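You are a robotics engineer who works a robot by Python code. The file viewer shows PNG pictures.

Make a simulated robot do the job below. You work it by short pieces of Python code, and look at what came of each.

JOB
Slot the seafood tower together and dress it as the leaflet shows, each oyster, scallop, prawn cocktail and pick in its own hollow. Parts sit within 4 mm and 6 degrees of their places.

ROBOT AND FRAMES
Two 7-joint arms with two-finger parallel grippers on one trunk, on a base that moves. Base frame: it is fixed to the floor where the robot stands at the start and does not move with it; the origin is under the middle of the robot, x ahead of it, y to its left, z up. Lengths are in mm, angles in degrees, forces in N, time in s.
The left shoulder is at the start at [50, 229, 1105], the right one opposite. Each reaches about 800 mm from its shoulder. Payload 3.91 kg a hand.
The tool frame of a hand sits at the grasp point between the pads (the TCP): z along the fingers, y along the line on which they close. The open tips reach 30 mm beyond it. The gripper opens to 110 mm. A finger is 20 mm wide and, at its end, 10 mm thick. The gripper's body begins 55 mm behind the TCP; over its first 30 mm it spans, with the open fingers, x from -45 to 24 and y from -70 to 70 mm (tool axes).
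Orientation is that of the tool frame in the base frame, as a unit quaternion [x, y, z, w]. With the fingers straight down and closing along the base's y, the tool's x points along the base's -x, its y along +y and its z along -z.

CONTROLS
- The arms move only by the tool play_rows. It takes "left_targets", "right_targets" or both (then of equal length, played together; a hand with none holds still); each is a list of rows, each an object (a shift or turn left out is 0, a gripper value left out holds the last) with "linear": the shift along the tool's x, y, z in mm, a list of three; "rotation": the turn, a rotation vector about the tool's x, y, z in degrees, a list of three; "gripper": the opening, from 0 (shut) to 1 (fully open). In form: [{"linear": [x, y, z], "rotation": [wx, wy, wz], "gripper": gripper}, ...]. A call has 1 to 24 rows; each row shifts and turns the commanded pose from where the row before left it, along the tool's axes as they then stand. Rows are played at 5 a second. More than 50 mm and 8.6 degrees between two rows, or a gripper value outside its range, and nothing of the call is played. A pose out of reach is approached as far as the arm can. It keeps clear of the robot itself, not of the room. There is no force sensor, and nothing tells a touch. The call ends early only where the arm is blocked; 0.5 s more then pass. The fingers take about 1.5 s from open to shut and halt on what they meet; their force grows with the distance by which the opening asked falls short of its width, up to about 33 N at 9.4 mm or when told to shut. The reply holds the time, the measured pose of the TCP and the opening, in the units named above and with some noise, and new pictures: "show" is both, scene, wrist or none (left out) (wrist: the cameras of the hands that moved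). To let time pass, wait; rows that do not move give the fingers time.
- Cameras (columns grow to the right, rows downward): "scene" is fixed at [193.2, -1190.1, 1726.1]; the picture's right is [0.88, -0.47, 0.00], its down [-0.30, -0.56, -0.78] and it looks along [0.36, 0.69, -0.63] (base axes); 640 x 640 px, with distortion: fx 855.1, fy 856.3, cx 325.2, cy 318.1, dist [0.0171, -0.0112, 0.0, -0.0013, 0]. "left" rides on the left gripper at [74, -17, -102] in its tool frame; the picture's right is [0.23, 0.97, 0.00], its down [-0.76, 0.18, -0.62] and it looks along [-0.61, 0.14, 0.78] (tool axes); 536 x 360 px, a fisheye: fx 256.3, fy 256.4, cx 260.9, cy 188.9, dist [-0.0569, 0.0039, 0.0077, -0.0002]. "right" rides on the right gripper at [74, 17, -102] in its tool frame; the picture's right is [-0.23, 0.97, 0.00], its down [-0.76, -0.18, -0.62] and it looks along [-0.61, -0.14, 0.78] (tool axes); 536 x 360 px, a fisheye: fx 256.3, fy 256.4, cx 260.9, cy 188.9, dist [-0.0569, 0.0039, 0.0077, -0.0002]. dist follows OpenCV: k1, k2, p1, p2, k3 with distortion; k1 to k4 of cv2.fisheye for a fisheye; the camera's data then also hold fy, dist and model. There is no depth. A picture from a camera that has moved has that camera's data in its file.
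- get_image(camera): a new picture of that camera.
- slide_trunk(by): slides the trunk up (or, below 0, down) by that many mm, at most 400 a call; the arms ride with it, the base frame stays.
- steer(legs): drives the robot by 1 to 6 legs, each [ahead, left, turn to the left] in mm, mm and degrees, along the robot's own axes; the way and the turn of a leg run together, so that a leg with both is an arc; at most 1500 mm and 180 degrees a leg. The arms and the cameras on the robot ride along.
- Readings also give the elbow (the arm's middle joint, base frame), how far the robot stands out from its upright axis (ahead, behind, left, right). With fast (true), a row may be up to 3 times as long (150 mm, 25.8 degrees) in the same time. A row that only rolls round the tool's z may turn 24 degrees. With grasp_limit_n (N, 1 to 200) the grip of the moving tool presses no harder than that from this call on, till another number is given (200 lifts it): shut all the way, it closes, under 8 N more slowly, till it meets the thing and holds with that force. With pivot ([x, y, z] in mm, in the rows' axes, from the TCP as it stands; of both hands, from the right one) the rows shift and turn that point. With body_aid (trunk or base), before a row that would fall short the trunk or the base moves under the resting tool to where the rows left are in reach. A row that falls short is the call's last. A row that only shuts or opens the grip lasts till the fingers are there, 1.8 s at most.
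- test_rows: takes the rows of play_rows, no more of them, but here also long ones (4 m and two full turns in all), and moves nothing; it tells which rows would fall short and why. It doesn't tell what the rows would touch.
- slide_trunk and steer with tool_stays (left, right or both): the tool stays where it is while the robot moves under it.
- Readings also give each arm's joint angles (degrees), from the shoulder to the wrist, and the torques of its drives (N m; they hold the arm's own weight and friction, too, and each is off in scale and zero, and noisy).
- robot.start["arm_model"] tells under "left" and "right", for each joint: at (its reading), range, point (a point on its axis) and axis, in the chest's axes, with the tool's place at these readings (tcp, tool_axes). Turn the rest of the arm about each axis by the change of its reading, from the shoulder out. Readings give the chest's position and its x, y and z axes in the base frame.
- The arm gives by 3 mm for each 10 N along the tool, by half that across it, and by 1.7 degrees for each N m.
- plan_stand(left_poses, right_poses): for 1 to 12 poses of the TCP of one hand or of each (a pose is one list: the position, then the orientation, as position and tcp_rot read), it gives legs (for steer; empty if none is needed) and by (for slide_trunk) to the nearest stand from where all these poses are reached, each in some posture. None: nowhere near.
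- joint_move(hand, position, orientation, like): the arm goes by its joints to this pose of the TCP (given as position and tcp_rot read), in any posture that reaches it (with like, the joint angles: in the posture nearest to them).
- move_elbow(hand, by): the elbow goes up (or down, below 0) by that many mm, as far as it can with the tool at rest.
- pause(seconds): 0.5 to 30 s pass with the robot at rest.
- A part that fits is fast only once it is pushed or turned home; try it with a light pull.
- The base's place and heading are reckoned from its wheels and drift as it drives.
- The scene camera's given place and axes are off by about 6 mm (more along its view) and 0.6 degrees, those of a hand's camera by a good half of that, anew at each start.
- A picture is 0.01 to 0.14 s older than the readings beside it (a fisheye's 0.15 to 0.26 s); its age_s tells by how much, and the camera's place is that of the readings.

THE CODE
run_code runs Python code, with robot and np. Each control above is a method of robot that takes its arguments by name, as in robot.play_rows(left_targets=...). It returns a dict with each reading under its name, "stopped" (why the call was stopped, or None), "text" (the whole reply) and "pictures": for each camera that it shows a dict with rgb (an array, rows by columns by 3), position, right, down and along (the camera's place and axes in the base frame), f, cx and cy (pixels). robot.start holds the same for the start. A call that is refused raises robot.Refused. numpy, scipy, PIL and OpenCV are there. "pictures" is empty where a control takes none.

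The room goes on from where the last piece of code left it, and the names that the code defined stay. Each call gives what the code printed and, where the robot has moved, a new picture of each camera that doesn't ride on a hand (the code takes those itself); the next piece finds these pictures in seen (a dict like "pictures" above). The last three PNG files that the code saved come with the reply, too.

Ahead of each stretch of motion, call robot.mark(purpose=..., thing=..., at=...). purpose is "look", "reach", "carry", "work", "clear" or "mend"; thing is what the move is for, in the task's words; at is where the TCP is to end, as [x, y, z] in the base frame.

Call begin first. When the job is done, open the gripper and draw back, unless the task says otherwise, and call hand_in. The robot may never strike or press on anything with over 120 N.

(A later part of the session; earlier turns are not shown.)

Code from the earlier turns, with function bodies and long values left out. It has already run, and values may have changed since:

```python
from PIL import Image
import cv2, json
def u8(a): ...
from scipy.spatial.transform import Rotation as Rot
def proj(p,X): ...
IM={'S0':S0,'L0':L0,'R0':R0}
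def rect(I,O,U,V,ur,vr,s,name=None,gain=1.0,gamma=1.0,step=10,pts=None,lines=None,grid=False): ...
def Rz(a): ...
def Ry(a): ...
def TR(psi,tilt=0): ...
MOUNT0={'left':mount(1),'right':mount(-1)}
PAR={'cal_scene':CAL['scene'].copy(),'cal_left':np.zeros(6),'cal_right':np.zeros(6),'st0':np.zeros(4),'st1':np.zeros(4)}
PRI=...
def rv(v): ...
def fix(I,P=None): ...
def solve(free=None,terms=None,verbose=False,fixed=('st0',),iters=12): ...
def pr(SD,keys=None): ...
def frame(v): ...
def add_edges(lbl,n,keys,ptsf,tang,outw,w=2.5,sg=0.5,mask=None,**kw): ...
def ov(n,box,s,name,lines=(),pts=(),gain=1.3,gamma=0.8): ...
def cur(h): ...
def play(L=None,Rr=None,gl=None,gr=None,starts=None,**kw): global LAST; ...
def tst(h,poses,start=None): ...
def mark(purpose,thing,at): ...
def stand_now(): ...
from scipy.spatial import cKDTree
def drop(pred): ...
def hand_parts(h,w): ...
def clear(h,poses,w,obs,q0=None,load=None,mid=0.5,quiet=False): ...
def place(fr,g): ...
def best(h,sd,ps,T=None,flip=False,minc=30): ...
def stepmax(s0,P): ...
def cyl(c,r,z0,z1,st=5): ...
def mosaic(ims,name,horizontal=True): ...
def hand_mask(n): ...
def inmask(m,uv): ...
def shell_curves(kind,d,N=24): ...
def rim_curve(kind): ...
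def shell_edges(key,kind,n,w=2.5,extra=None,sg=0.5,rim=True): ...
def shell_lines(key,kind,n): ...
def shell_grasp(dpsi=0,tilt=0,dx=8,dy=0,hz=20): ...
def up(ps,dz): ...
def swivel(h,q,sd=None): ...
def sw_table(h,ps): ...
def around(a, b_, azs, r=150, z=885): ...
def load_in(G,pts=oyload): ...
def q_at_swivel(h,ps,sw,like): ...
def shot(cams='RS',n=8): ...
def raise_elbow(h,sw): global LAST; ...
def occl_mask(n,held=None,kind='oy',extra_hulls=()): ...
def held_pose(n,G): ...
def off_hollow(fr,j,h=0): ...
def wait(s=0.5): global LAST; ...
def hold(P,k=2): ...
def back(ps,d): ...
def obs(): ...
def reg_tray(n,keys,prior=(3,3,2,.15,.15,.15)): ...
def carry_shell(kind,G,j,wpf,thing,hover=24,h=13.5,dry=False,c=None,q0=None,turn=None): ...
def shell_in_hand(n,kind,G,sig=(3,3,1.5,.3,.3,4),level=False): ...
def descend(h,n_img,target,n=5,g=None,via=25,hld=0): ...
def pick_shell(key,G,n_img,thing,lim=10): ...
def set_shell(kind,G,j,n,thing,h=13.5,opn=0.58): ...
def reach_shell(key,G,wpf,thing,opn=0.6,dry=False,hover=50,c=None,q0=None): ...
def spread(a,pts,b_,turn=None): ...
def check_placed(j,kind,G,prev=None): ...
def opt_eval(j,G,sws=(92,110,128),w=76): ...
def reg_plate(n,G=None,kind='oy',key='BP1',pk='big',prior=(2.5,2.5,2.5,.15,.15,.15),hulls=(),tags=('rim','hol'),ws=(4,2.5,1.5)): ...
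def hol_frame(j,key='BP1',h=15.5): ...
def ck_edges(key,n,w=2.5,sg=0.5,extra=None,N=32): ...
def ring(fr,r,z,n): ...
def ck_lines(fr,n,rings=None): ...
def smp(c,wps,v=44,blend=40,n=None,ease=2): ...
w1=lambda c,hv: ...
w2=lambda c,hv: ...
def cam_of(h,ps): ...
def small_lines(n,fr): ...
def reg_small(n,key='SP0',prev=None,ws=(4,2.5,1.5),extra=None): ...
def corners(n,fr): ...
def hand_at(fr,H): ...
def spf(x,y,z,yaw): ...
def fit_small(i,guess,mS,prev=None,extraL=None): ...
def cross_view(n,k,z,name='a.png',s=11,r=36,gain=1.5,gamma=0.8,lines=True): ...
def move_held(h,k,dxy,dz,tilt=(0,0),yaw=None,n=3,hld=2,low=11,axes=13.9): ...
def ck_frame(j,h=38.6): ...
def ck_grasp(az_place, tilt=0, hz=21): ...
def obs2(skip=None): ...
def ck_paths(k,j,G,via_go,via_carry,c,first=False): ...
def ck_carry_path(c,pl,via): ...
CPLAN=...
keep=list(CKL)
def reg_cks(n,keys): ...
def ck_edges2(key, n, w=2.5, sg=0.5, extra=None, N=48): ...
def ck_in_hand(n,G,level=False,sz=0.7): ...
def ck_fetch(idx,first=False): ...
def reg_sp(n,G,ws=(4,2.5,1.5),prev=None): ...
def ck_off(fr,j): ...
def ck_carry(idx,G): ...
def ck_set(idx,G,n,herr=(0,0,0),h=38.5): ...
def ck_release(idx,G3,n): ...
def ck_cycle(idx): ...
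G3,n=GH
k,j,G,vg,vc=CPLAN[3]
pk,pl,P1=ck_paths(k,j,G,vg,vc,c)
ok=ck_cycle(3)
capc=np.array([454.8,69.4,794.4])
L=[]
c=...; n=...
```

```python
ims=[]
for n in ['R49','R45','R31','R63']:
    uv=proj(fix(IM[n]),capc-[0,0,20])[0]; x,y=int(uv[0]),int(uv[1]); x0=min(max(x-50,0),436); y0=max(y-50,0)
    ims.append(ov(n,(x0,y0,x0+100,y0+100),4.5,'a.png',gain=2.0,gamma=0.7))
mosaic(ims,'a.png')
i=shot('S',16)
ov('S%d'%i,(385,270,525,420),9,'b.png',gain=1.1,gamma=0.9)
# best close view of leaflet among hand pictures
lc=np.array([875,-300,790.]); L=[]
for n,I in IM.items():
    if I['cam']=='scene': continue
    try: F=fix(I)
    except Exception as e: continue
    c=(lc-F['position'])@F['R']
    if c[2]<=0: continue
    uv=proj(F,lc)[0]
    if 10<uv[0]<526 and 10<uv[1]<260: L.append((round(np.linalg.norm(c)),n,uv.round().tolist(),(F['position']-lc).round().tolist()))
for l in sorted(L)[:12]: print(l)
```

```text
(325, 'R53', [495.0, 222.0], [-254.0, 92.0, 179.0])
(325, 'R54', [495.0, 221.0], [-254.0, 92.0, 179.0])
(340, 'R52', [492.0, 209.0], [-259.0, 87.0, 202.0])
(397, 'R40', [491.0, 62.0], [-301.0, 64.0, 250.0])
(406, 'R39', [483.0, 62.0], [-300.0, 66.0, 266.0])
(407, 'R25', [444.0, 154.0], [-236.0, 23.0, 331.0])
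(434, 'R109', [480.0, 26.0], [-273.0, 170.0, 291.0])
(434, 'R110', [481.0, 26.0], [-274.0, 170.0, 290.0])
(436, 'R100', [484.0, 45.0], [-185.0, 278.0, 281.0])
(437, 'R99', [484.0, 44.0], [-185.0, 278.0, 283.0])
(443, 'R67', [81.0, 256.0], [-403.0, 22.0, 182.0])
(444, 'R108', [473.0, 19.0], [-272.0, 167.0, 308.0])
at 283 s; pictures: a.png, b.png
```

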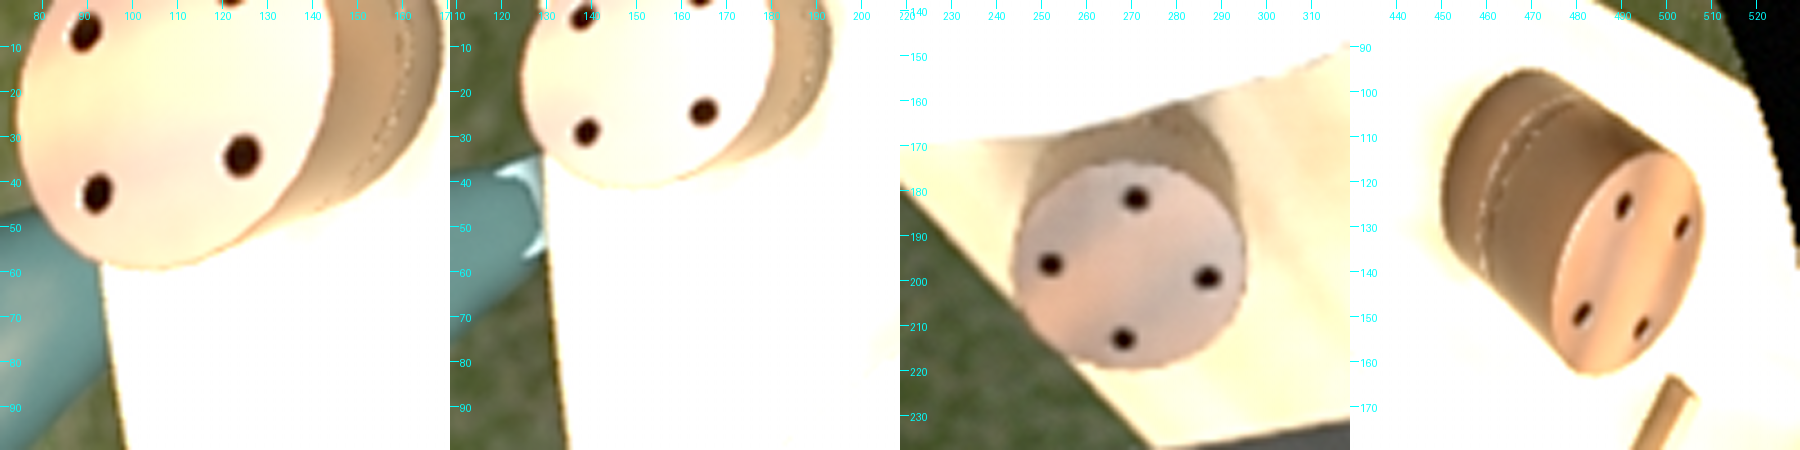

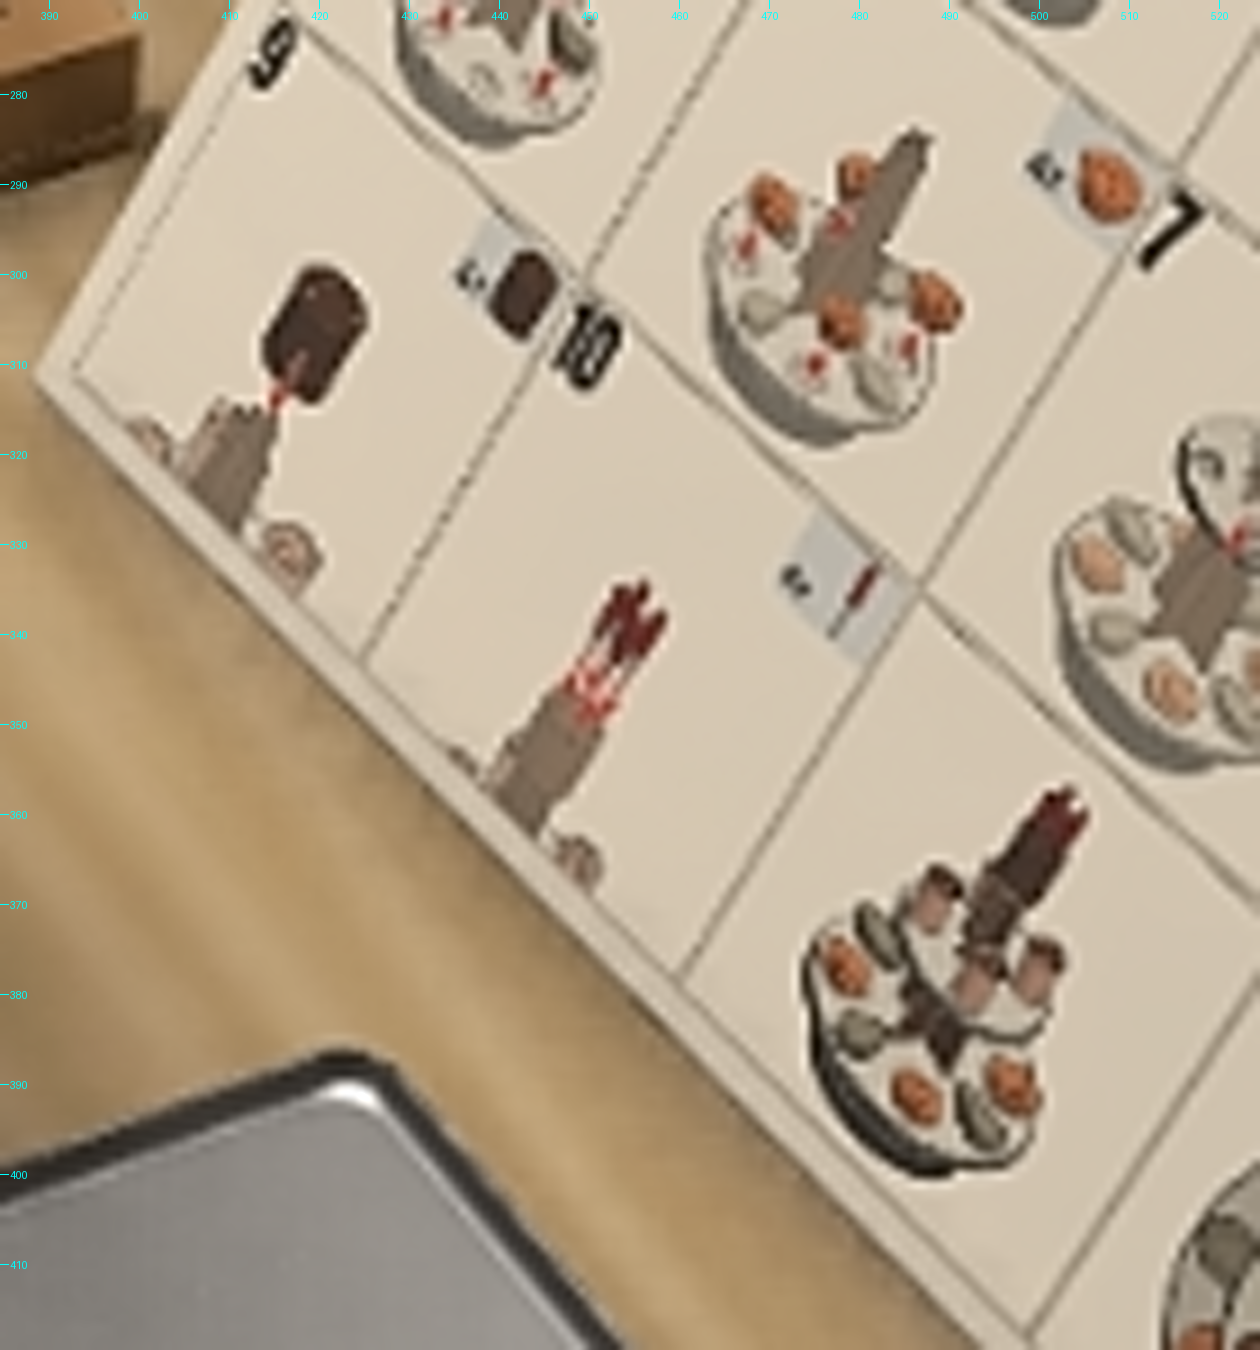

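```python
S=[n for n in IM if n[0]=='S' and int(n[1:])>=60]
box_=(505,390,562,452)
st=np.array([np.asarray(IM[n]['rgb'],np.float32)[box_[1]:box_[3],box_[0]:box_[2]] for n in S]); med=np.median(st,0)
ok=[np.abs(s-med).mean()<4 for s in st]; av=st[ok].mean(0); print(sum(ok),len(S))
big=cv2.resize(av,None,fx=16,fy=16,interpolation=cv2.INTER_LANCZOS4)
Image.fromarray(u8(255*np.clip(big*1.3/255,0,1)**0.75)).save('a.png')
for n in ['R111','R112','R106','R101']:
    if n in IM: print(n,IM[n]['rgb'].shape)
mosaic([Image.fromarray(u8(IM[n]['rgb'])).resize((804,540),Image.LANCZOS) for n in ['R111','R112']],'b.png')
```

```text
42 56
R111 (360, 536, 3)
R112 (360, 536, 3)
R106 (360, 536, 3)
R101 (360, 536, 3)
at 283 s; pictures: a.png, b.png
```

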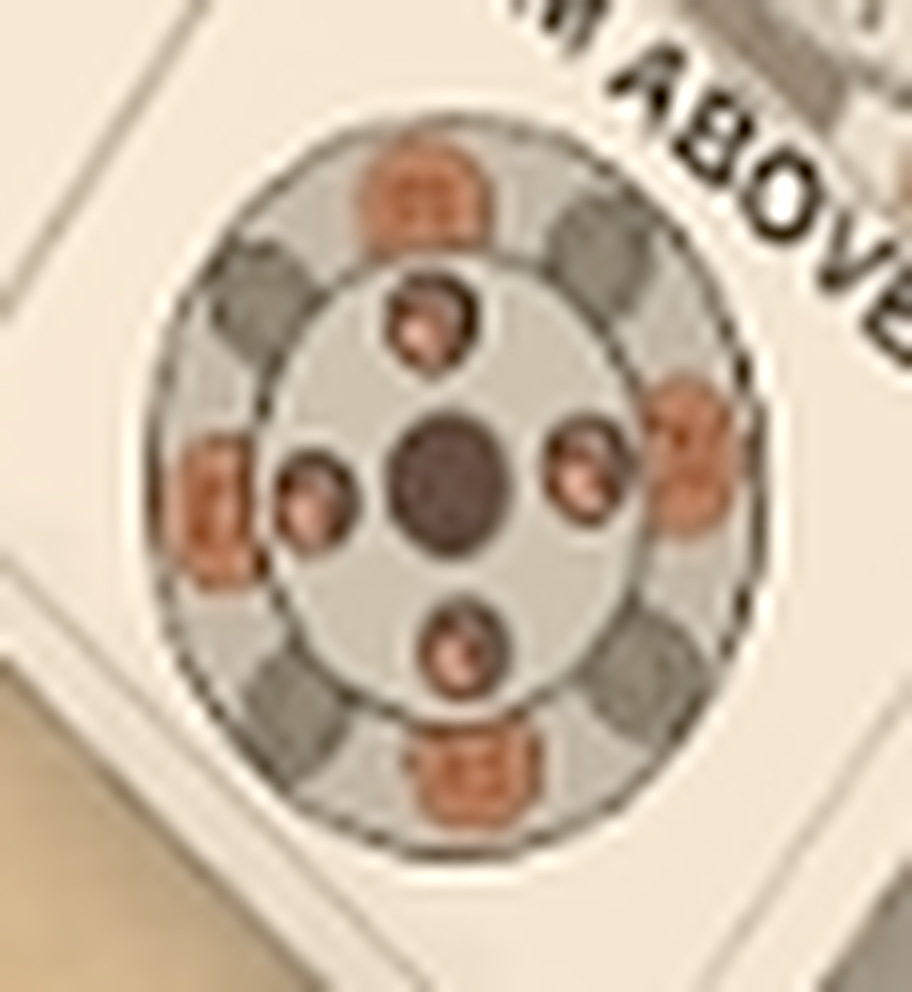

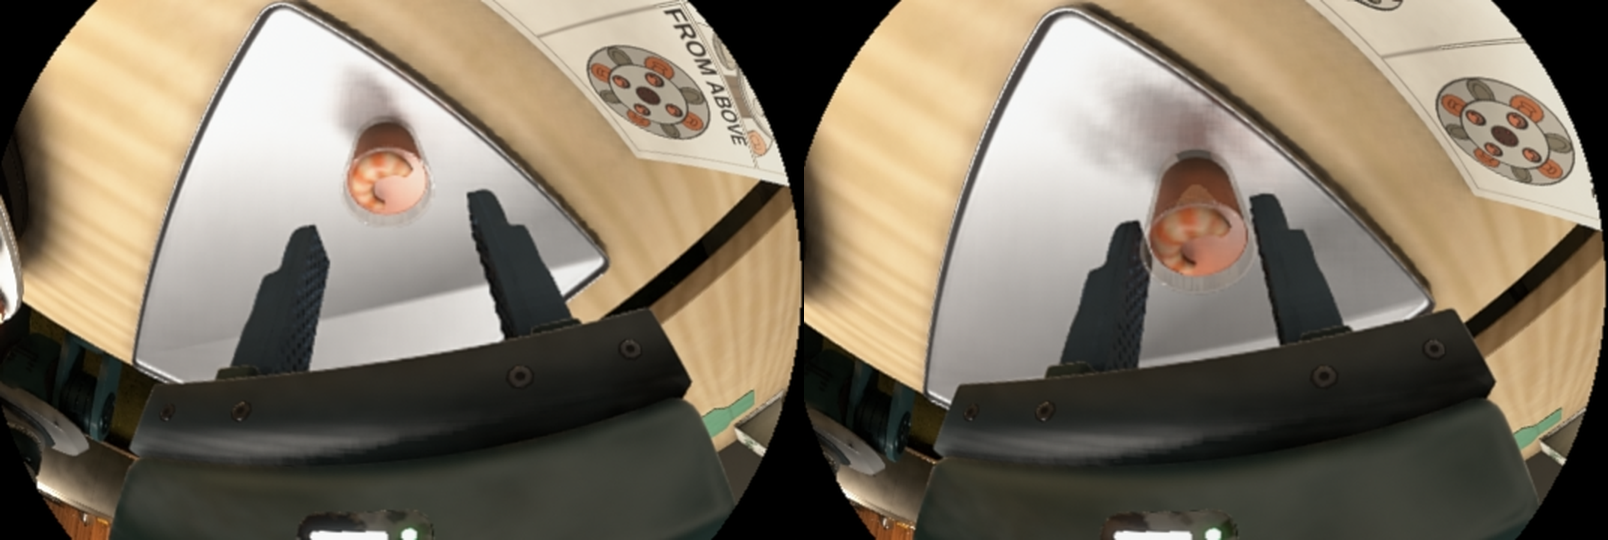

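```python
ims=[]
for n,(cx,cy) in (('R112',(467,91)),('R111',(434,64))):
    a=np.asarray(IM[n]['rgb'],np.float32)[cy-26:cy+26,cx-26:cx+26]
    b=cv2.resize(a,None,fx=14,fy=14,interpolation=cv2.INTER_LANCZOS4); ims.append(Image.fromarray(u8(255*np.clip(b*2/255,0,1)**0.8)))
mosaic(ims,'a.png')
a=av[15:46,13:44]; r=a[...,0]/(a[...,1]+a[...,2])*2
b=cv2.resize(r,None,fx=24,fy=24,interpolation=cv2.INTER_CUBIC); print(r[11:20,11:20].round(2))
Image.fromarray(u8(np.clip((b-1.2)/0.5,0,1)*255)).save('b.png')
```

```text
[[1.1 1.2 1.4 1.7 1.7 1.5 1.2 1.1 1.1]
 [1.2 1.8 1.8 1.6 1.7 1.7 1.6 1.2 1.1]
 [1.4 1.7 1.6 1.7 1.6 1.6 1.8 1.3 1.1]
 [1.5 1.7 1.6 1.6 1.6 1.6 1.7 1.4 1.1]
 [1.6 1.6 1.8 1.6 1.6 1.6 1.7 1.5 1.1]
 [1.5 1.8 1.6 1.5 1.6 1.6 1.7 1.4 1.1]
 [1.3 1.8 1.6 1.6 1.7 1.6 1.7 1.3 1.1]
 [1.1 1.3 1.8 1.7 1.7 1.7 1.4 1.2 1.1]
 [1.1 1.1 1.2 1.5 1.6 1.3 1.2 1.1 1.1]]
at 283 s; pictures: a.png, b.png
```

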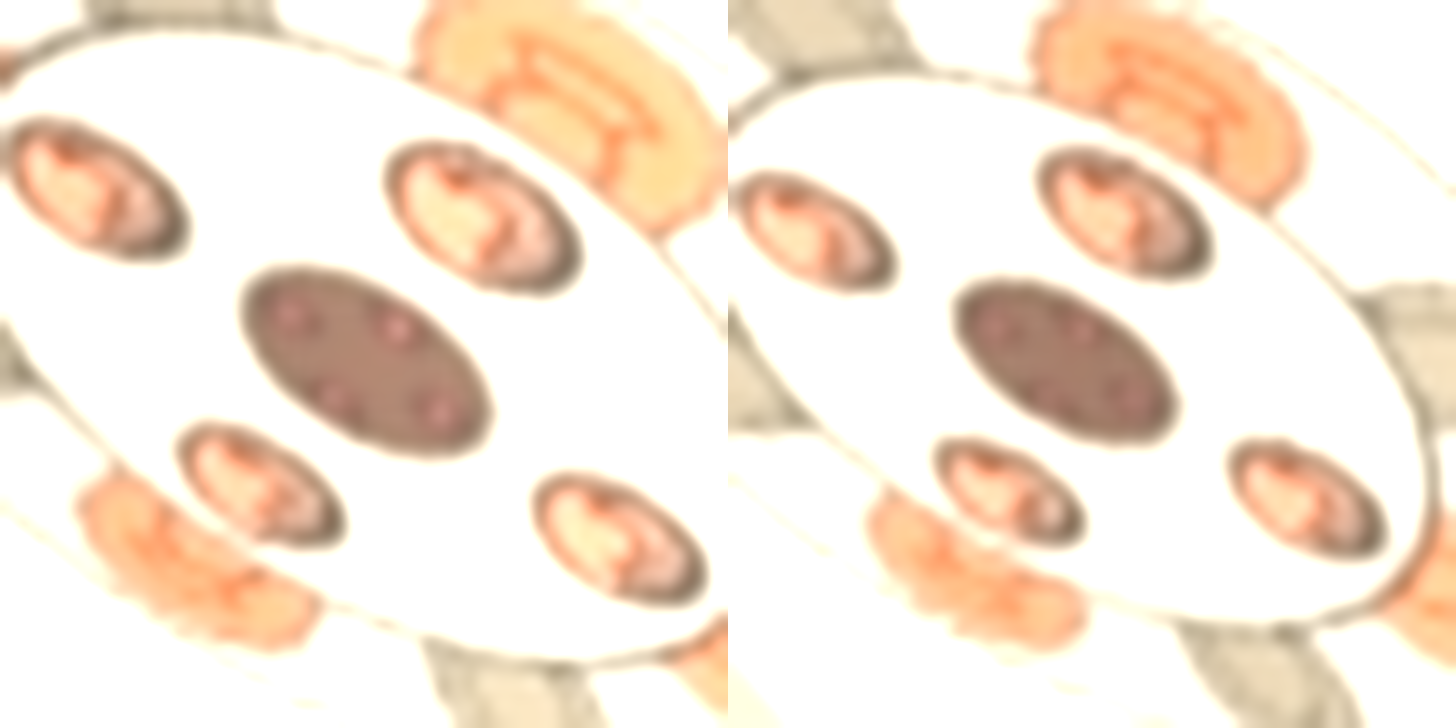

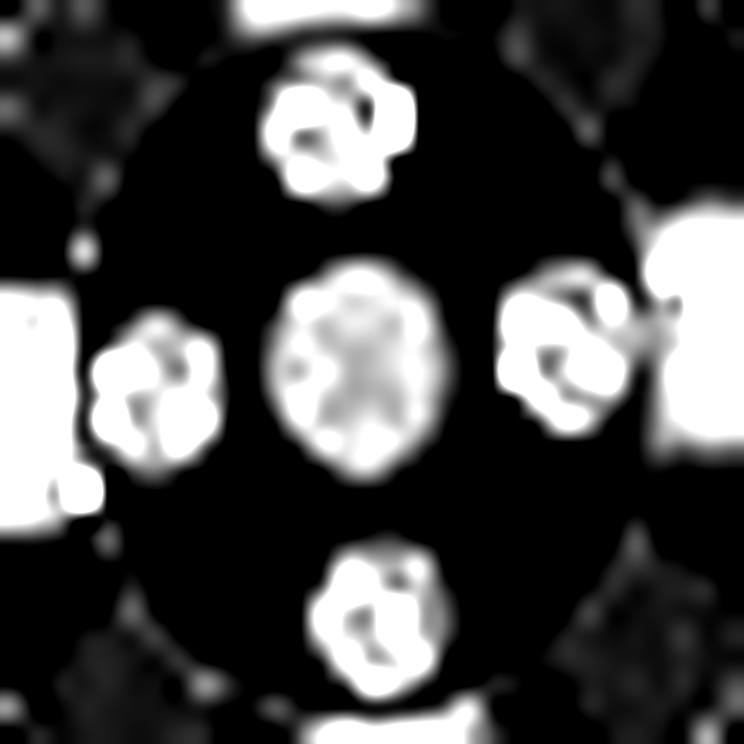

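```python
L=[]
pc=np.array([770,-60,800.])
for n,I in IM.items():
    if I['cam']=='scene': continue
    try: F=fix(I)
    except Exception as e: continue
    c=(pc-F['position'])@F['R']
    if c[2]<=0: continue
    uv=proj(F,pc)[0]
    if 10<uv[0]<526 and 10<uv[1]<250: L.append((round(np.linalg.norm(c)),n,uv.round().tolist(),(F['position']-pc).round().tolist()))
for l in sorted(L)[:30]: print(l)
for h in ('left','right'): print([ (j['range']) for j in robot.start['arm_model'][h]['joints']] if 'joints' in robot.start['arm_model'][h] else robot.start['arm_model'][h].keys())
```

```text
(154, 'R58', [190.0, 25.0], [0.0, -39.0, 149.0])
(156, 'R59', [190.0, 22.0], [-2.0, -39.0, 151.0])
(179, 'R57', [195.0, 30.0], [5.0, -44.0, 173.0])
(226, 'R15', [212.0, 220.0], [79.0, -83.0, 195.0])
(226, 'R16', [213.0, 220.0], [79.0, -83.0, 195.0])
(235, 'R84', [84.0, 172.0], [-36.0, -178.0, 149.0])
(236, 'R85', [83.0, 170.0], [-38.0, -178.0, 150.0])
(236, 'R86', [83.0, 170.0], [-38.0, -178.0, 150.0])
(256, 'R83', [93.0, 160.0], [-41.0, -184.0, 173.0])
(271, 'R14', [224.0, 180.0], [75.0, -138.0, 221.0])
(287, 'R49', [471.0, 186.0], [-217.0, 115.0, 147.0])
(288, 'R48', [470.0, 186.0], [-218.0, 116.0, 148.0])
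(291, 'R46', [468.0, 183.0], [-218.0, 116.0, 154.0])
(291, 'R47', [468.0, 183.0], [-218.0, 116.0, 154.0])
(324, 'R114', [118.0, 72.0], [-66.0, -163.0, 273.0])
(324, 'R115', [119.0, 72.0], [-66.0, -164.0, 271.0])
(332, 'R45', [437.0, 146.0], [-216.0, 113.0, 226.0])
(337, 'R113', [125.0, 66.0], [-63.0, -159.0, 290.0])
(342, 'L94', [141.0, 63.0], [-202.0, -37.0, 273.0])
(344, 'L40', [261.0, 219.0], [-231.0, 88.0, 239.0])
(345, 'R5', [168.0, 121.0], [150.0, 85.0, 298.0])
(345, 'R6', [168.0, 121.0], [150.0, 85.0, 298.0])
(356, 'L39', [265.0, 213.0], [-233.0, 88.0, 255.0])
(366, 'R3', [221.0, 70.0], [47.0, 52.0, 359.0])
(380, 'R7', [180.0, 109.0], [147.0, 86.0, 340.0])
(382, 'R74', [404.0, 248.0], [-353.0, 48.0, 138.0])
(383, 'R73', [403.0, 247.0], [-354.0, 48.0, 140.0])
(393, 'R72', [399.0, 233.0], [-354.0, 51.0, 163.0])
(400, 'R31', [500.0, 124.0], [-226.0, 219.0, 247.0])
(402, 'R104', [411.0, 147.0], [-293.0, 37.0, 273.0])
dict_keys(['at', 'range', 'point', 'axis', 'slides', 'tcp', 'tool_axes'])
dict_keys(['at', 'range', 'point', 'axis', 'slides', 'tcp', 'tool_axes'])
at 283 s; pictures: none, as the robot has not moved
```

```python
print(robot.start['arm_model']['right']['range'],robot.start['arm_model']['left']['range'])
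ov('R58',(130,0,250,75),10,'a.png',gain=1.2,gamma=0.85)
def side(n,c,ur=(-25,25),vr=(765,845),s=9,name='b.png',**k):
    F=fix(IM[n]); d=np.array(c[:2])-F['position'][:2]; d/=np.linalg.norm(d); U=np.array([d[1],-d[0],0])
    return rect(IM[n],[c[0],c[1],0],U,[0,0,1],ur,vr,s,name,step=5,**k)
ims=[side(n,PAR['X_pk%d'%k],gain=1.2,gamma=0.85) for n,k in (('R84',0),('R49',2),('R15',1),('R114',0))]
mosaic(ims,'b.png')
print([PAR['X_pk%d'%k] for k in range(4)])
```

```text
[[-66.0, 170.0], [-23.0, 147.0], [-147.0, 147.0], [2.0, 144.0], [-164.0, 164.0], [-115.0, 115.0], [-172.0, 172.0]] [[-66.0, 170.0], [-23.0, 147.0], [-147.0, 147.0], [2.0, 144.0], [-164.0, 164.0], [-115.0, 115.0], [-172.0, 172.0]]
[array([ 768.2, -100.2,  778.1]), array([770. , -60.1, 778.1]), array([771.8, -19.9, 778.1]), array([773.5,  20.1, 778.2])]
at 283 s; pictures: a.png, b.png
```

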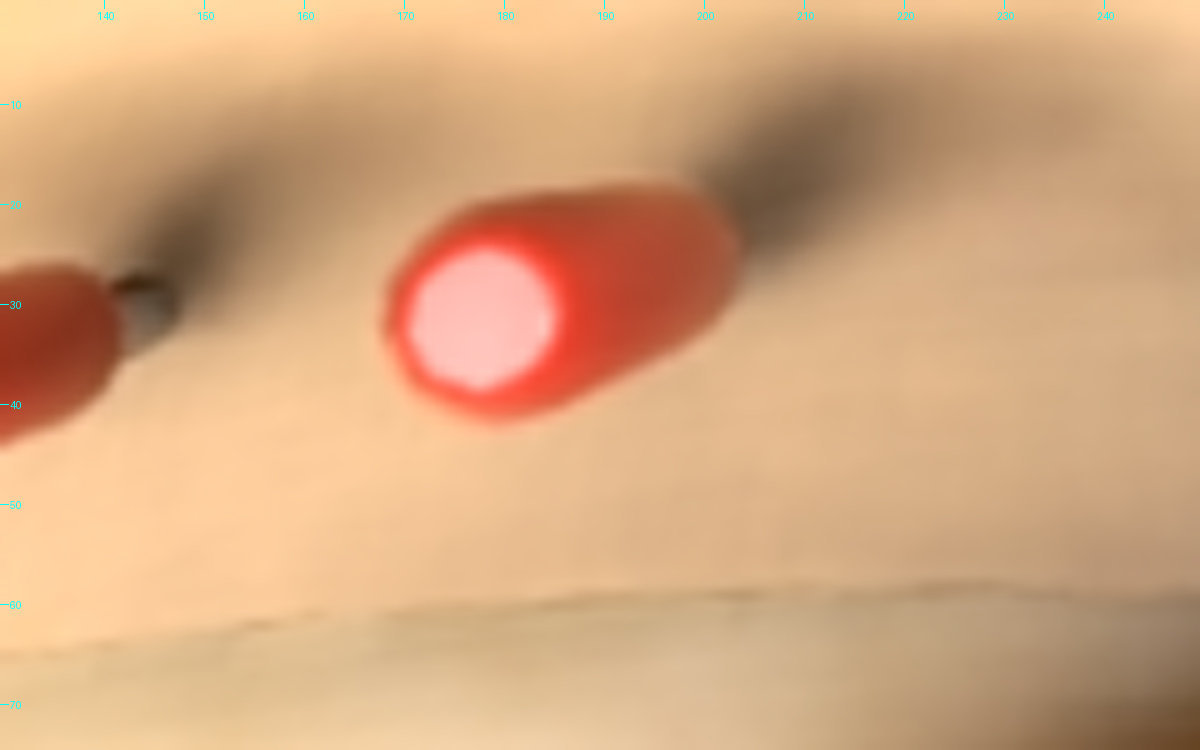

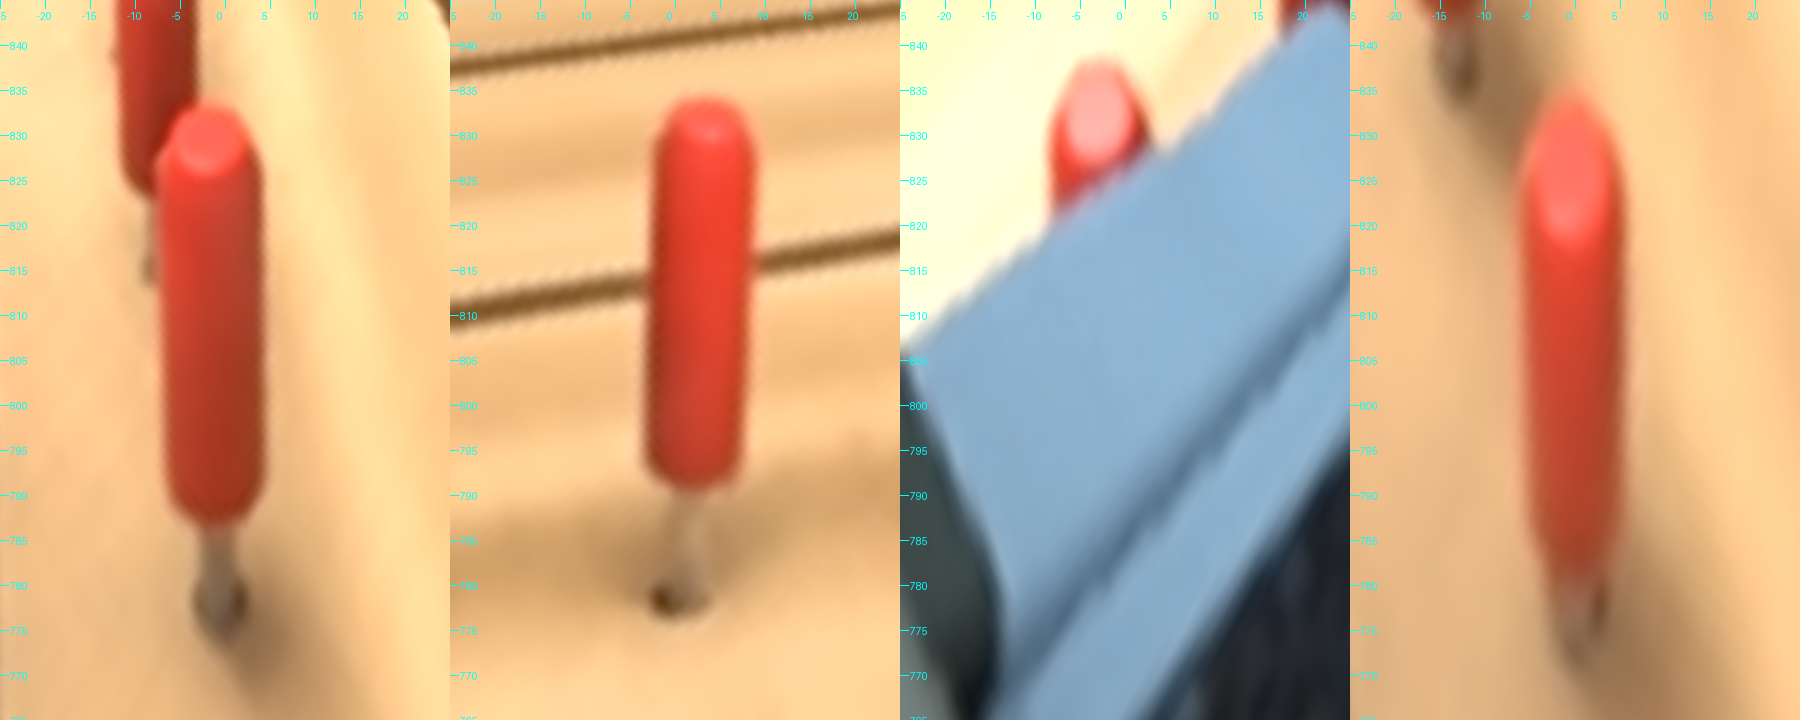

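```python
sd=stand_now(); print(sd)
Tt=cKDTree(np.vstack([v for k,v in obs2().items() if k not in ('picks',)])); print(list(obs2().keys()))
def mrg(h,p,az,tilt):
    b=best(h,sd,(np.array(p,float),TR(az-180,tilt)),T=Tt,minc=15)
    return -1 if b is None else round(b['m'])
azs=list(range(-121,240,45))
for h in ('right','left'):
    print(h,'az',azs)
    for tilt in (-25,-12,0,12,25):
        print(' tilt',tilt)
        for nm,p in (('pk0',(768,-100,845)),('pk3',(774,20,845)),('pk3up',(774,20,900)),('top',(583,-130,1123)),('topup',(583,-130,1170))):
            print('   ',nm,[mrg(h,p,az,tilt) for az in azs])
```

```text
(np.float64(177.36685611406284), np.float64(-131.8563772540562), np.float64(10.158818189474244), np.float64(1107.6964820118176))
['tower', 'picks', 'leaf', 'big', 'small', 'p2', 'p6', 'p0', 'p4', 'p5', 'p3', 'p1', 'p7', 'c0', 'c1', 'c2', 'c3']
right az [-121, -76, -31, 14, 59, 104, 149, 194, 239]
 tilt -25
    pk0 [-1, 13, 32, 30, 50, 43, -1, -1, -1]
    pk3 [-1, -1, -1, 14, 27, -1, -1, -1, -1]
    pk3up [-1, -1, 4, 22, 29, 18, -1, -1, -1]
    top [4, 20, 25, 29, 30, 40, 29, 15, 4]
    topup [2, 17, 21, 29, 36, 36, 24, 10, 2]
 tilt -12
    pk0 [9, 26, 33, 40, 42, 38, 30, 17, 9]
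    pk3 [-1, -1, -1, 7, 12, -1, -1, -1, -1]
    pk3up [-1, -1, -1, 14, 17, -1, -1, -1, -1]
    top [11, 25, 27, 33, 36, 34, 29, 24, 11]
    topup [6, 20, 24, 27, 30, 29, 25, 19, 6]
 tilt 0
    pk0 [5, 33, 33, 33, 33, 33, 33, 32, 5]
    pk3 [-1, -1, -1, -1, -1, -1, -1, -1, -1]
    pk3up [-1, -1, -1, -1, -1, -1, -1, -1, -1]
    top [15, 27, 30, 30, 30, 30, 30, 30, 15]
    topup [12, 24, 24, 24, 24, 24, 24, 24, 12]
 tilt 12
    pk0 [3, 38, 30, 21, 20, 26, 33, 40, 3]
    pk3 [6, -1, -1, -1, -1, -1, -1, 7, 6]
    pk3up [6, -1, -1, -1, -1, -1, -1, 14, 6]
    top [20, 28, 29, 24, 23, 26, 27, 33, 20]
    topup [17, 27, 25, 19, 18, 20, 24, 27, 17]
 tilt 25
    pk0 [1, 43, -1, -1, -1, 13, 32, 30, 1]
    pk3 [4, -1, -1, -1, -1, -1, -1, 14, 4]
    pk3up [3, 18, -1, -1, -1, -1, 4, 22, 3]
    top [24, 29, 29, 16, 13, 20, 25, 29, 24]
    topup [22, 30, 24, 10, 7, 17, 21, 29, 22]
left az [-121, -76, -31, 14, 59, 104, 149, 194, 239]
 tilt -25
    pk0 [-1, 22, 26, 16, -1, -1, -1, -1, -1]
    pk3 [-1, 36, 42, 35, 21, -1, -1, -1, -1]
    pk3up [-1, 37, 43, 36, 22, -1, -1, -1, -1]
    top [32, 39, 36, 26, 14, 5, 3, 14, 32]
    topup [28, 38, 36, 25, 13, 1, -1, 8, 28]
 tilt -12
    pk0 [-1, 11, 16, 11, -1, -1, -1, -1, -1]
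    pk3 [-1, 29, 33, 30, 22, -1, -1, -1, -1]
    pk3up [11, 30, 34, 31, 23, 9, -1, -1, 11]
    top [27, 31, 30, 25, 19, 12, 15, 20, 27]
    topup [25, 30, 29, 24, 17, 11, 9, 16, 25]
 tilt 0
    pk0 [-1, -1, -1, -1, -1, -1, -1, -1, -1]
    pk3 [20, 20, 20, 20, 20, 20, 8, 20, 20]
    pk3up [22, 22, 22, 22, 22, 22, 8, 22, 22]
    top [23, 23, 23, 23, 23, 17, 23, 23, 23]
    topup [21, 21, 21, 21, 21, 18, 19, 21, 21]
 tilt 12
    pk0 [-1, -1, -1, -1, -1, 11, 2, 11, -1]
    pk3 [22, -1, -1, -1, -1, 29, 6, 30, 22]
    pk3up [23, 9, -1, -1, 11, 30, 6, 31, 23]
    top [19, 15, 15, 20, 27, 22, 30, 25, 19]
    topup [17, 11, 11, 16, 25, 21, 26, 24, 17]
 tilt 25
    pk0 [-1, -1, -1, -1, -1, 22, 14, 16, -1]
    pk3 [21, -1, -1, -1, -1, 36, 6, 35, 21]
    pk3up [22, -1, -1, -1, -1, 37, 6, 36, 22]
    top [14, 5, 3, 14, 32, 23, 36, 26, 14]
    topup [13, 1, -1, 8, 28, 22, 35, 25, 13]
at 283 s; pictures: none, as the robot has not moved
```

```python
PAR['capdim']=np.array([27.,46.5,13.5,2.75]); PRI['capdim']=(PAR['capdim'].copy(),np.array([2,3,1,1.]))
PAR['cap0']=np.array([454.8,69.4,794.4,0,0,-2.5]); PRI['cap0']=(PAR['cap0'].copy(),np.array([3,3,2,.1,.1,5]))
HS=np.array([[1,1],[-1,1],[-1,-1],[1,-1]])
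def cap_holes(fr,P=None):
    d=(PAR if P is None else P)['capdim']; return fr[0]+np.c_[HS*d[2],np.zeros(4)]@fr[1].T
def cap_lines(fr,n,holes=True):
    F=fix(IM[n]); p,R=frame(PAR[fr]) if isinstance(fr,str) else fr; d=PAR['capdim']; c=R.T@(F['position']-p); a0=np.arctan2(c[1],c[0]); da=np.arccos(min(1,d[0]/np.hypot(c[0],c[1])))
    C=lambda an,r,z:np.stack([r*np.cos(an),r*np.sin(an),0*an+z],1); an=np.radians(np.arange(0,361,6)); nr=np.linspace(a0-da,a0+da,30)
    out=[C(an,d[0],0),np.vstack([C(nr[:1],d[0],0),C(nr,d[0],-d[1]),C(nr[-1:],d[0],0)])]
    if holes: out+=[C(an[::3],d[3],0)+[s[0]*d[2],s[1]*d[2],0] for s in HS]
    return [proj(F,p+o@R.T) for o in out]
def cap_edges(key,n,w=2.5,sg=0.5,extra=None,parts=('top','bot','side','holes'),thr=5,skip=()):
    F=fix(IM[n]); p,R=frame(PAR[key]); d=PAR['capdim']; c=R.T@(F['position']-p); a0=np.arctan2(c[1],c[0]); da=np.arccos(min(1,d[0]/np.hypot(c[0],c[1]))); hm=hand_mask(n)
    mk=lambda uv,X:~inmask(hm,uv)&(True if extra is None else extra(uv,X)); cnt={}
    DT=lambda an:(np.stack([np.cos(an),np.sin(an),0*an],1),np.stack([-np.sin(an),np.cos(an),0*an],1))
    def mkf(g):
        def f(P):
            p,R=frame(P[key]); return p+g(P['capdim'])@R.T
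        return f
    ez=np.array([0,0,1.])
    if 'top' in parts:
        an=np.radians(np.arange(0,360,7.5))
        if c[2]<25: an=an[np.cos(an-a0)<-0.2] if c[2]>0 else an[np.cos(an-a0)>0.2]
        D,T=DT(an); cnt['top']=add_edges(key+'top',n,[key,'capdim'],mkf(lambda d,D=D:D*d[0]),T@R.T,D@R.T,w=w,sg=sg,mask=mk,mode='max',thr=thr)
    if 'bot' in parts:
        D,T=DT(np.linspace(a0-da*0.92,a0+da*0.92,24)); cnt['bot']=add_edges(key+'bot',n,[key,'capdim'],mkf(lambda d,D=D:D*d[0]-ez*d[1]),T@R.T,(0.3*D-ez)@R.T,w=w,sg=sg,mask=mk,mode='max',thr=thr)
    if 'side' in parts:
        D,T=DT(np.repeat([a0-da,a0+da],12)); fz=np.tile(np.linspace(0.08,0.92,12),2)[:,None]
        cnt['side']=add_edges(key+'side',n,[key,'capdim'],mkf(lambda d,D=D:D*d[0]-ez*fz*d[1]),np.tile(R[:,2],(24,1)),D@R.T,w=w,sg=sg,mask=mk,mode='max',thr=thr)
    if 'holes' in parts:
        js=[j for j in range(4) if j not in skip]; D,T=DT(np.tile(np.radians(np.arange(0,360,45)),len(js))); S_=np.c_[np.repeat(HS[js],8,0),np.zeros(8*len(js))]
        cnt['holes']=add_edges(key+'holes',n,[key,'capdim'],mkf(lambda d,D=D:S_*d[2]+D*d[3]),T@R.T,D@R.T,w=w,sg=sg,mask=mk,pol=1,mode='max',thr=thr)
    return {k:int(v) for k,v in cnt.items()}
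NS=['R49','R45','R31','R63']
for rep in range(4):
    for n in NS: c_=cap_edges('cap0',n,w=(3,2,1.5,1.2)[rep]); 
    keep={n:PAR['dp_'+n].copy() for n in NS} if rep==0 else keep
    SD=solve(free=['cap0','capdim']+['dp_'+n for n in NS],terms=lambda l:l[0]=='edge' and str(l[1]).startswith('cap0'),verbose=rep==3)
pr(SD)
ims=[]
for n in NS:
    uv=proj(fix(IM[n]),capc-[0,0,20])[0]; x,y=int(uv[0]),int(uv[1]); x0=min(max(x-50,0),436); y0=max(y-50,0)
    ims.append(ov(n,(x0,y0,x0+100,y0+100),4.5,'a.png',gain=1.2,gamma=0.8,lines=cap_lines('cap0',n)))
mosaic(ims,'a.png')
for n in NS: PAR['dp_'+n]=keep[n]
drop(lambda l:l[0]=='edge' and str(l[1]).startswith('cap0'))
```

```text
cap0 [453.73, 68.03, 795.63, 0.04, -0.06, -1.25] +- [0.82, 0.76, 1.3, 0.09, 0.08, 0.24]
capdim [28.98, 46.78, 13.61, 3.14] +- [0.16, 0.36, 0.09, 0.06]
dp_R49 [0.22, -0.09, 2.02, -0.0, 0.09, -0.01] +- [0.81, 0.83, 0.89, 0.13, 0.13, 0.14]
dp_R45 [1.04, 0.4, 1.01, 0.02, 0.07, -0.02] +- [0.88, 0.88, 1.04, 0.14, 0.13, 0.14]
dp_R31 [-0.13, 0.29, -0.67, -0.02, 0.01, -0.0] +- [0.69, 0.72, 0.71, 0.09, 0.09, 0.1]
dp_R63 [0.75, -2.22, 1.57, 0.02, -0.05, 0.0] +- [1.13, 1.66, 0.99, 0.13, 0.13, 0.14]
at 283 s; pictures: a.png
```

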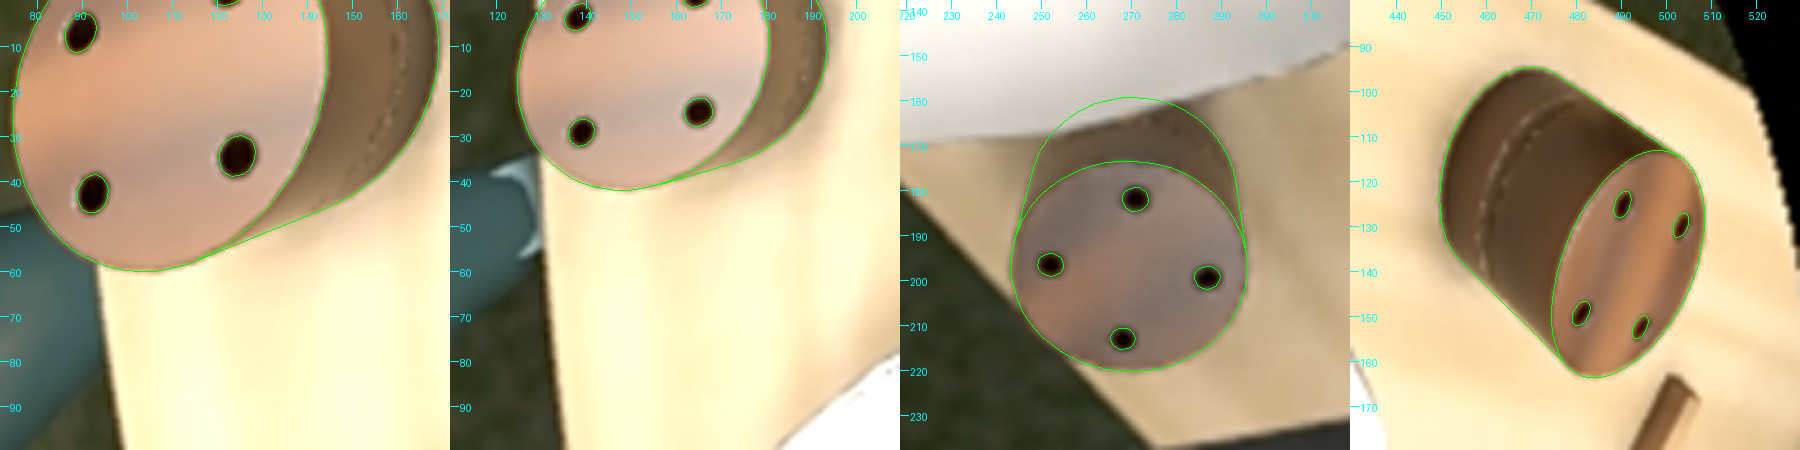

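```python
PAR['capdim'][:]=[28.85,46.6,13.58,3.1]; PAR['cap0'][:]=[454.3,68.7,794.8,0,0,-1.5]
TOP=np.array([583.3,-130.2,1026.3]); YAW=13.95
Rg=TR(180,14); GC=(np.array([0,0,-16.])-14*Rg[:,2],Rg)   # hand relative to cap frame (top centre)
cap_seat=(np.array([TOP[0],TOP[1],1010.7+46.6]),Rz(YAW))
def cloud(h,ps,w): return np.vstack([ps[0]+v@ps[1].T for v in hand_parts(h,w).values()])
Lc=[cloud('left',up(place(cap_seat,GC),dz),78) for dz in (0,25,50)]
for hp in cap_holes(cap_seat):
    for tl in (0,-15):
        for dz in (0,35): Lc.append(cloud('left',(hp+[0,0,66+dz],TR(149,tl)),22))
Lc=np.vstack(Lc); TL=cKDTree(Lc); capcl=cyl(TOP[:2],29,1010,1110); TO=cKDTree(np.vstack(list(obs2().values())+[capcl]))
def viewer(a,d,z,beta,gam):
    C=np.r_[TOP[:2]+d*np.array([np.cos(np.radians(a)),np.sin(np.radians(a))]),z]; az=a+180-beta
    R=Rz(az)@np.array([[0,0,1.],[-1,0,0],[0,-1,0]]); R=Rz(az)@Ry(gam)@Rz(-az)@R
    return C-R@np.array([74,17,-102.]),R
def vis(h,ps,X):
    I0=IM['R115'] if h=='right' else IM['L94']; m=MOUNT0[h]; c=PAR['cal_'+h]; J={k:I0[k] for k in ('f','fy','cx','cy','dist','model')}; R=ps[1]@m[1]@rv(c[3:])
    J.update(position=ps[0]+ps[1]@(m[0]+c[:3]),right=R[:,0],down=R[:,1],along=R[:,2]); return proj(J,X)
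tg=np.vstack([cyl(TOP[:2],29,995,1080),cyl(TOP[:2],25,1057,1140)])
res=[]
for d in (185,200,215):
  for z in (1050,1070,1090):
    for beta in (6,9,12,16):
      for gam in (0,15,30):
        ps=viewer(-76,d,z,beta,gam); X=cloud('right',ps,53); uv=vis('right',ps,tg)
        res.append((d,z,beta,gam,round(TL.query(X)[0].min()),round(TO.query(X)[0].min()),uv.min(0).round().tolist(),uv.max(0).round().tolist()))
for r in res:
    if min(r[4],r[5])>=33 and r[6][1]>3: print(r)
print(np.linalg.det(viewer(-76,200,1050,9,15)[1]),viewer(-76,200,1050,9,15))
```

```text
(200, 1090, 6, 30, 36, 43, [66.0, 17.0], [266.0, 152.0])
(215, 1050, 6, 0, 44, 63, [152.0, 4.0], [345.0, 101.0])
(215, 1050, 6, 15, 41, 35, [90.0, 14.0], [278.0, 133.0])
(215, 1050, 6, 30, 40, 34, [33.0, 34.0], [213.0, 172.0])
(215, 1050, 9, 0, 38, 57, [156.0, 17.0], [348.0, 113.0])
(215, 1050, 9, 15, 34, 33, [95.0, 26.0], [282.0, 144.0])
(215, 1070, 6, 15, 41, 52, [110.0, 10.0], [302.0, 123.0])
(215, 1070, 6, 30, 40, 43, [51.0, 26.0], [236.0, 160.0])
(215, 1070, 9, 0, 36, 57, [178.0, 15.0], [372.0, 107.0])
(215, 1070, 9, 15, 33, 48, [115.0, 22.0], [306.0, 135.0])
(215, 1090, 6, 15, 35, 55, [132.0, 7.0], [325.0, 114.0])
(215, 1090, 6, 30, 41, 54, [71.0, 21.0], [257.0, 148.0])
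(215, 1090, 9, 30, 33, 49, [77.0, 32.0], [261.0, 160.0])
0.9999999999999999 (array([ 549. , -228.2, 1040. ]), array([[ 1. ,  0. , -0.1],
       [ 0.1, -0.3,  1. ],
       [-0. , -1. , -0.3]]))
at 283 s; pictures: none, as the robot has not moved
```

```python
def slerp(A,B,f): return A@rv(Rot.from_matrix(A.T@B).as_rotvec(degrees=True)*f)
VW=viewer(-76,215,1065,7,12); cr=cur('right'); cl=cur('left')
l1=(cr[0]+[4,-3,48],cr[1])
wR=[l1,(np.array([650,-215,1055.]),slerp(cr[1],VW[1],0.2)),(np.array([610,-262,1065.]),slerp(cr[1],VW[1],0.62)),VW]
PR=smp(cr,wR,v=30,blend=30,ease=2)
gp=place(frame(PAR['cap0']),GC); hv=up(gp,52)
PL=smp(cl,spread(cl,[(452,95,895)],hv),n=len(PR),blend=40,ease=2)
print(len(PR),len(PL),stepmax(cr,PR),stepmax(cl,PL))
O=obs2(); qs,_=clear('right',PR,53,O,mid=0); print(np.array(qs)[::2].round(0))
O['cap']=cyl(PAR['cap0'][:2],29,748,795); qs,_=clear('left',PL,78,O,mid=0)
print(tst('right',PR,cr)); print(tst('left',PL,cl))
```

```text
18 18 (np.float64(23.0), np.float64(5.8)) (np.float64(11.9), np.float64(3.0))
right clearances {('fing', 'tower'): (35, 0), ('fing', 'small'): (39, 0), ('fing', 'c0'): (42, 0), ('fing', 'c2'): (39, 0), ('fing', 'c3'): (5, 0), ('body', 'tower'): (28, 0)} lowest z 959 min joint margin 18 end q [ 66.  86. -66. 125. -18.  49.  11.]
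[[ 97.  35. -87.  98. -77.  94. 106.]
 [101.  36. -84.  97. -74.  97. 104.]
 [ 99.  46. -79. 101. -72.  92.  95.]
 [ 96.  55. -74. 107. -69.  85.  86.]
 [ 91.  64. -70. 112. -64.  77.  77.]
 [ 85.  72. -67. 115. -55.  69.  64.]
 [ 78.  79. -65. 119. -45.  60.  49.]
 [ 72.  83. -65. 123. -33.  53.  32.]
 [ 66.  86. -66. 125. -21.  49.  15.]]
left clearances {('fing', 'cap'): (21, 17), ('fing', 'big'): (41, 17), ('body', 'small'): (57, 17), ('fing', 'p3'): (58, 17)} lowest z 813 min joint margin 10 end q [ 65.  43. -78. 122. -96. 101.  67.]
every row is in reach
every row is in reach
at 283 s; pictures: scene
```

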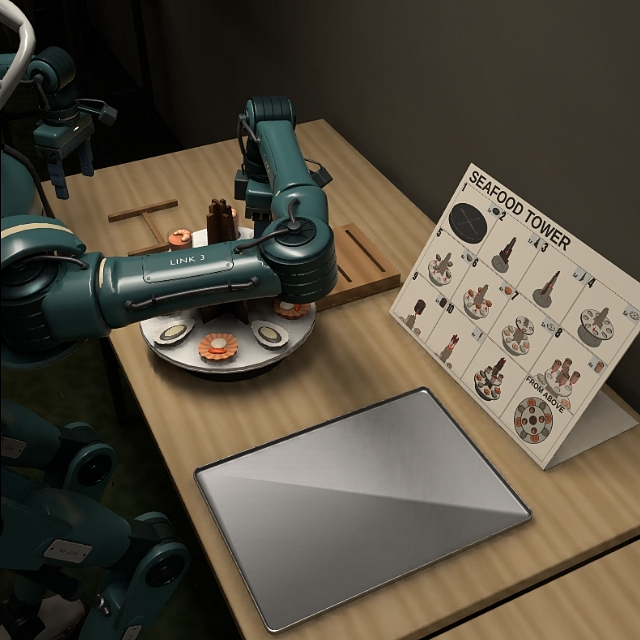

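```python
PR=smp(cr,wR,n=15,blend=30,ease=2); PL=smp(cl,spread(cl,[(452,95,895)],hv),n=len(PR),blend=40,ease=2); print(len(PR),len(PL),stepmax(cr,PR))
mark('reach','cap',gp[0])
r=play(L=hold(PL),Rr=hold(PR),gl=0.71,starts={'left':cl,'right':cr})
i=shot('LRS'); print(i)
n='L%d'%i
a=ov(n,(130,0,400,230),3,'a.png',lines=cap_lines('cap0',n),gain=1,gamma=1)
n='R%d'%i
b=ov(n,(0,0,536,300),2.3,'b.png',lines=small_lines(n,frame(PAR['SP2'])),gain=1.3,gamma=0.8)
```

```text
15 15 (np.float64(24.2), np.float64(7.2))
left t=286.9 at [461.9  68.2 842.4] ypr [178.48, -13.8, 0.16] read-cam [-0.7 -1.3  0.6] w=77.4 err [ 4.2 -0.4 -2. ] [-0.17, -0.2, 0.02]
    q [67.9, 43.0, -81.1, 122.3, -94.2, 98.5, 67.2] tau [11.04, 1.87, 6.1, 1.31, 0.01, 0.09, -0.06] elbow [375.0, 339.4, 1017.8] chest z 1104.4
right t=286.9 at [ 550.5 -242.5 1062.9] ypr [-173.37, -0.18, -77.64] read-cam [1.3 0.8 0.7] w=53.2 err [1.2 2.8 2.5] [-0.38, 0.14, -0.37]
    q [67.8, 85.5, -66.9, 125.9, -19.1, 48.3, 13.9] tau [5.36, 0.47, 3.79, 0.15, 0.84, -0.15, 0.12] elbow [359.3, -638.1, 1095.8] chest z 1104.4
117
at 287 s; pictures: scene, a.png, b.png
```

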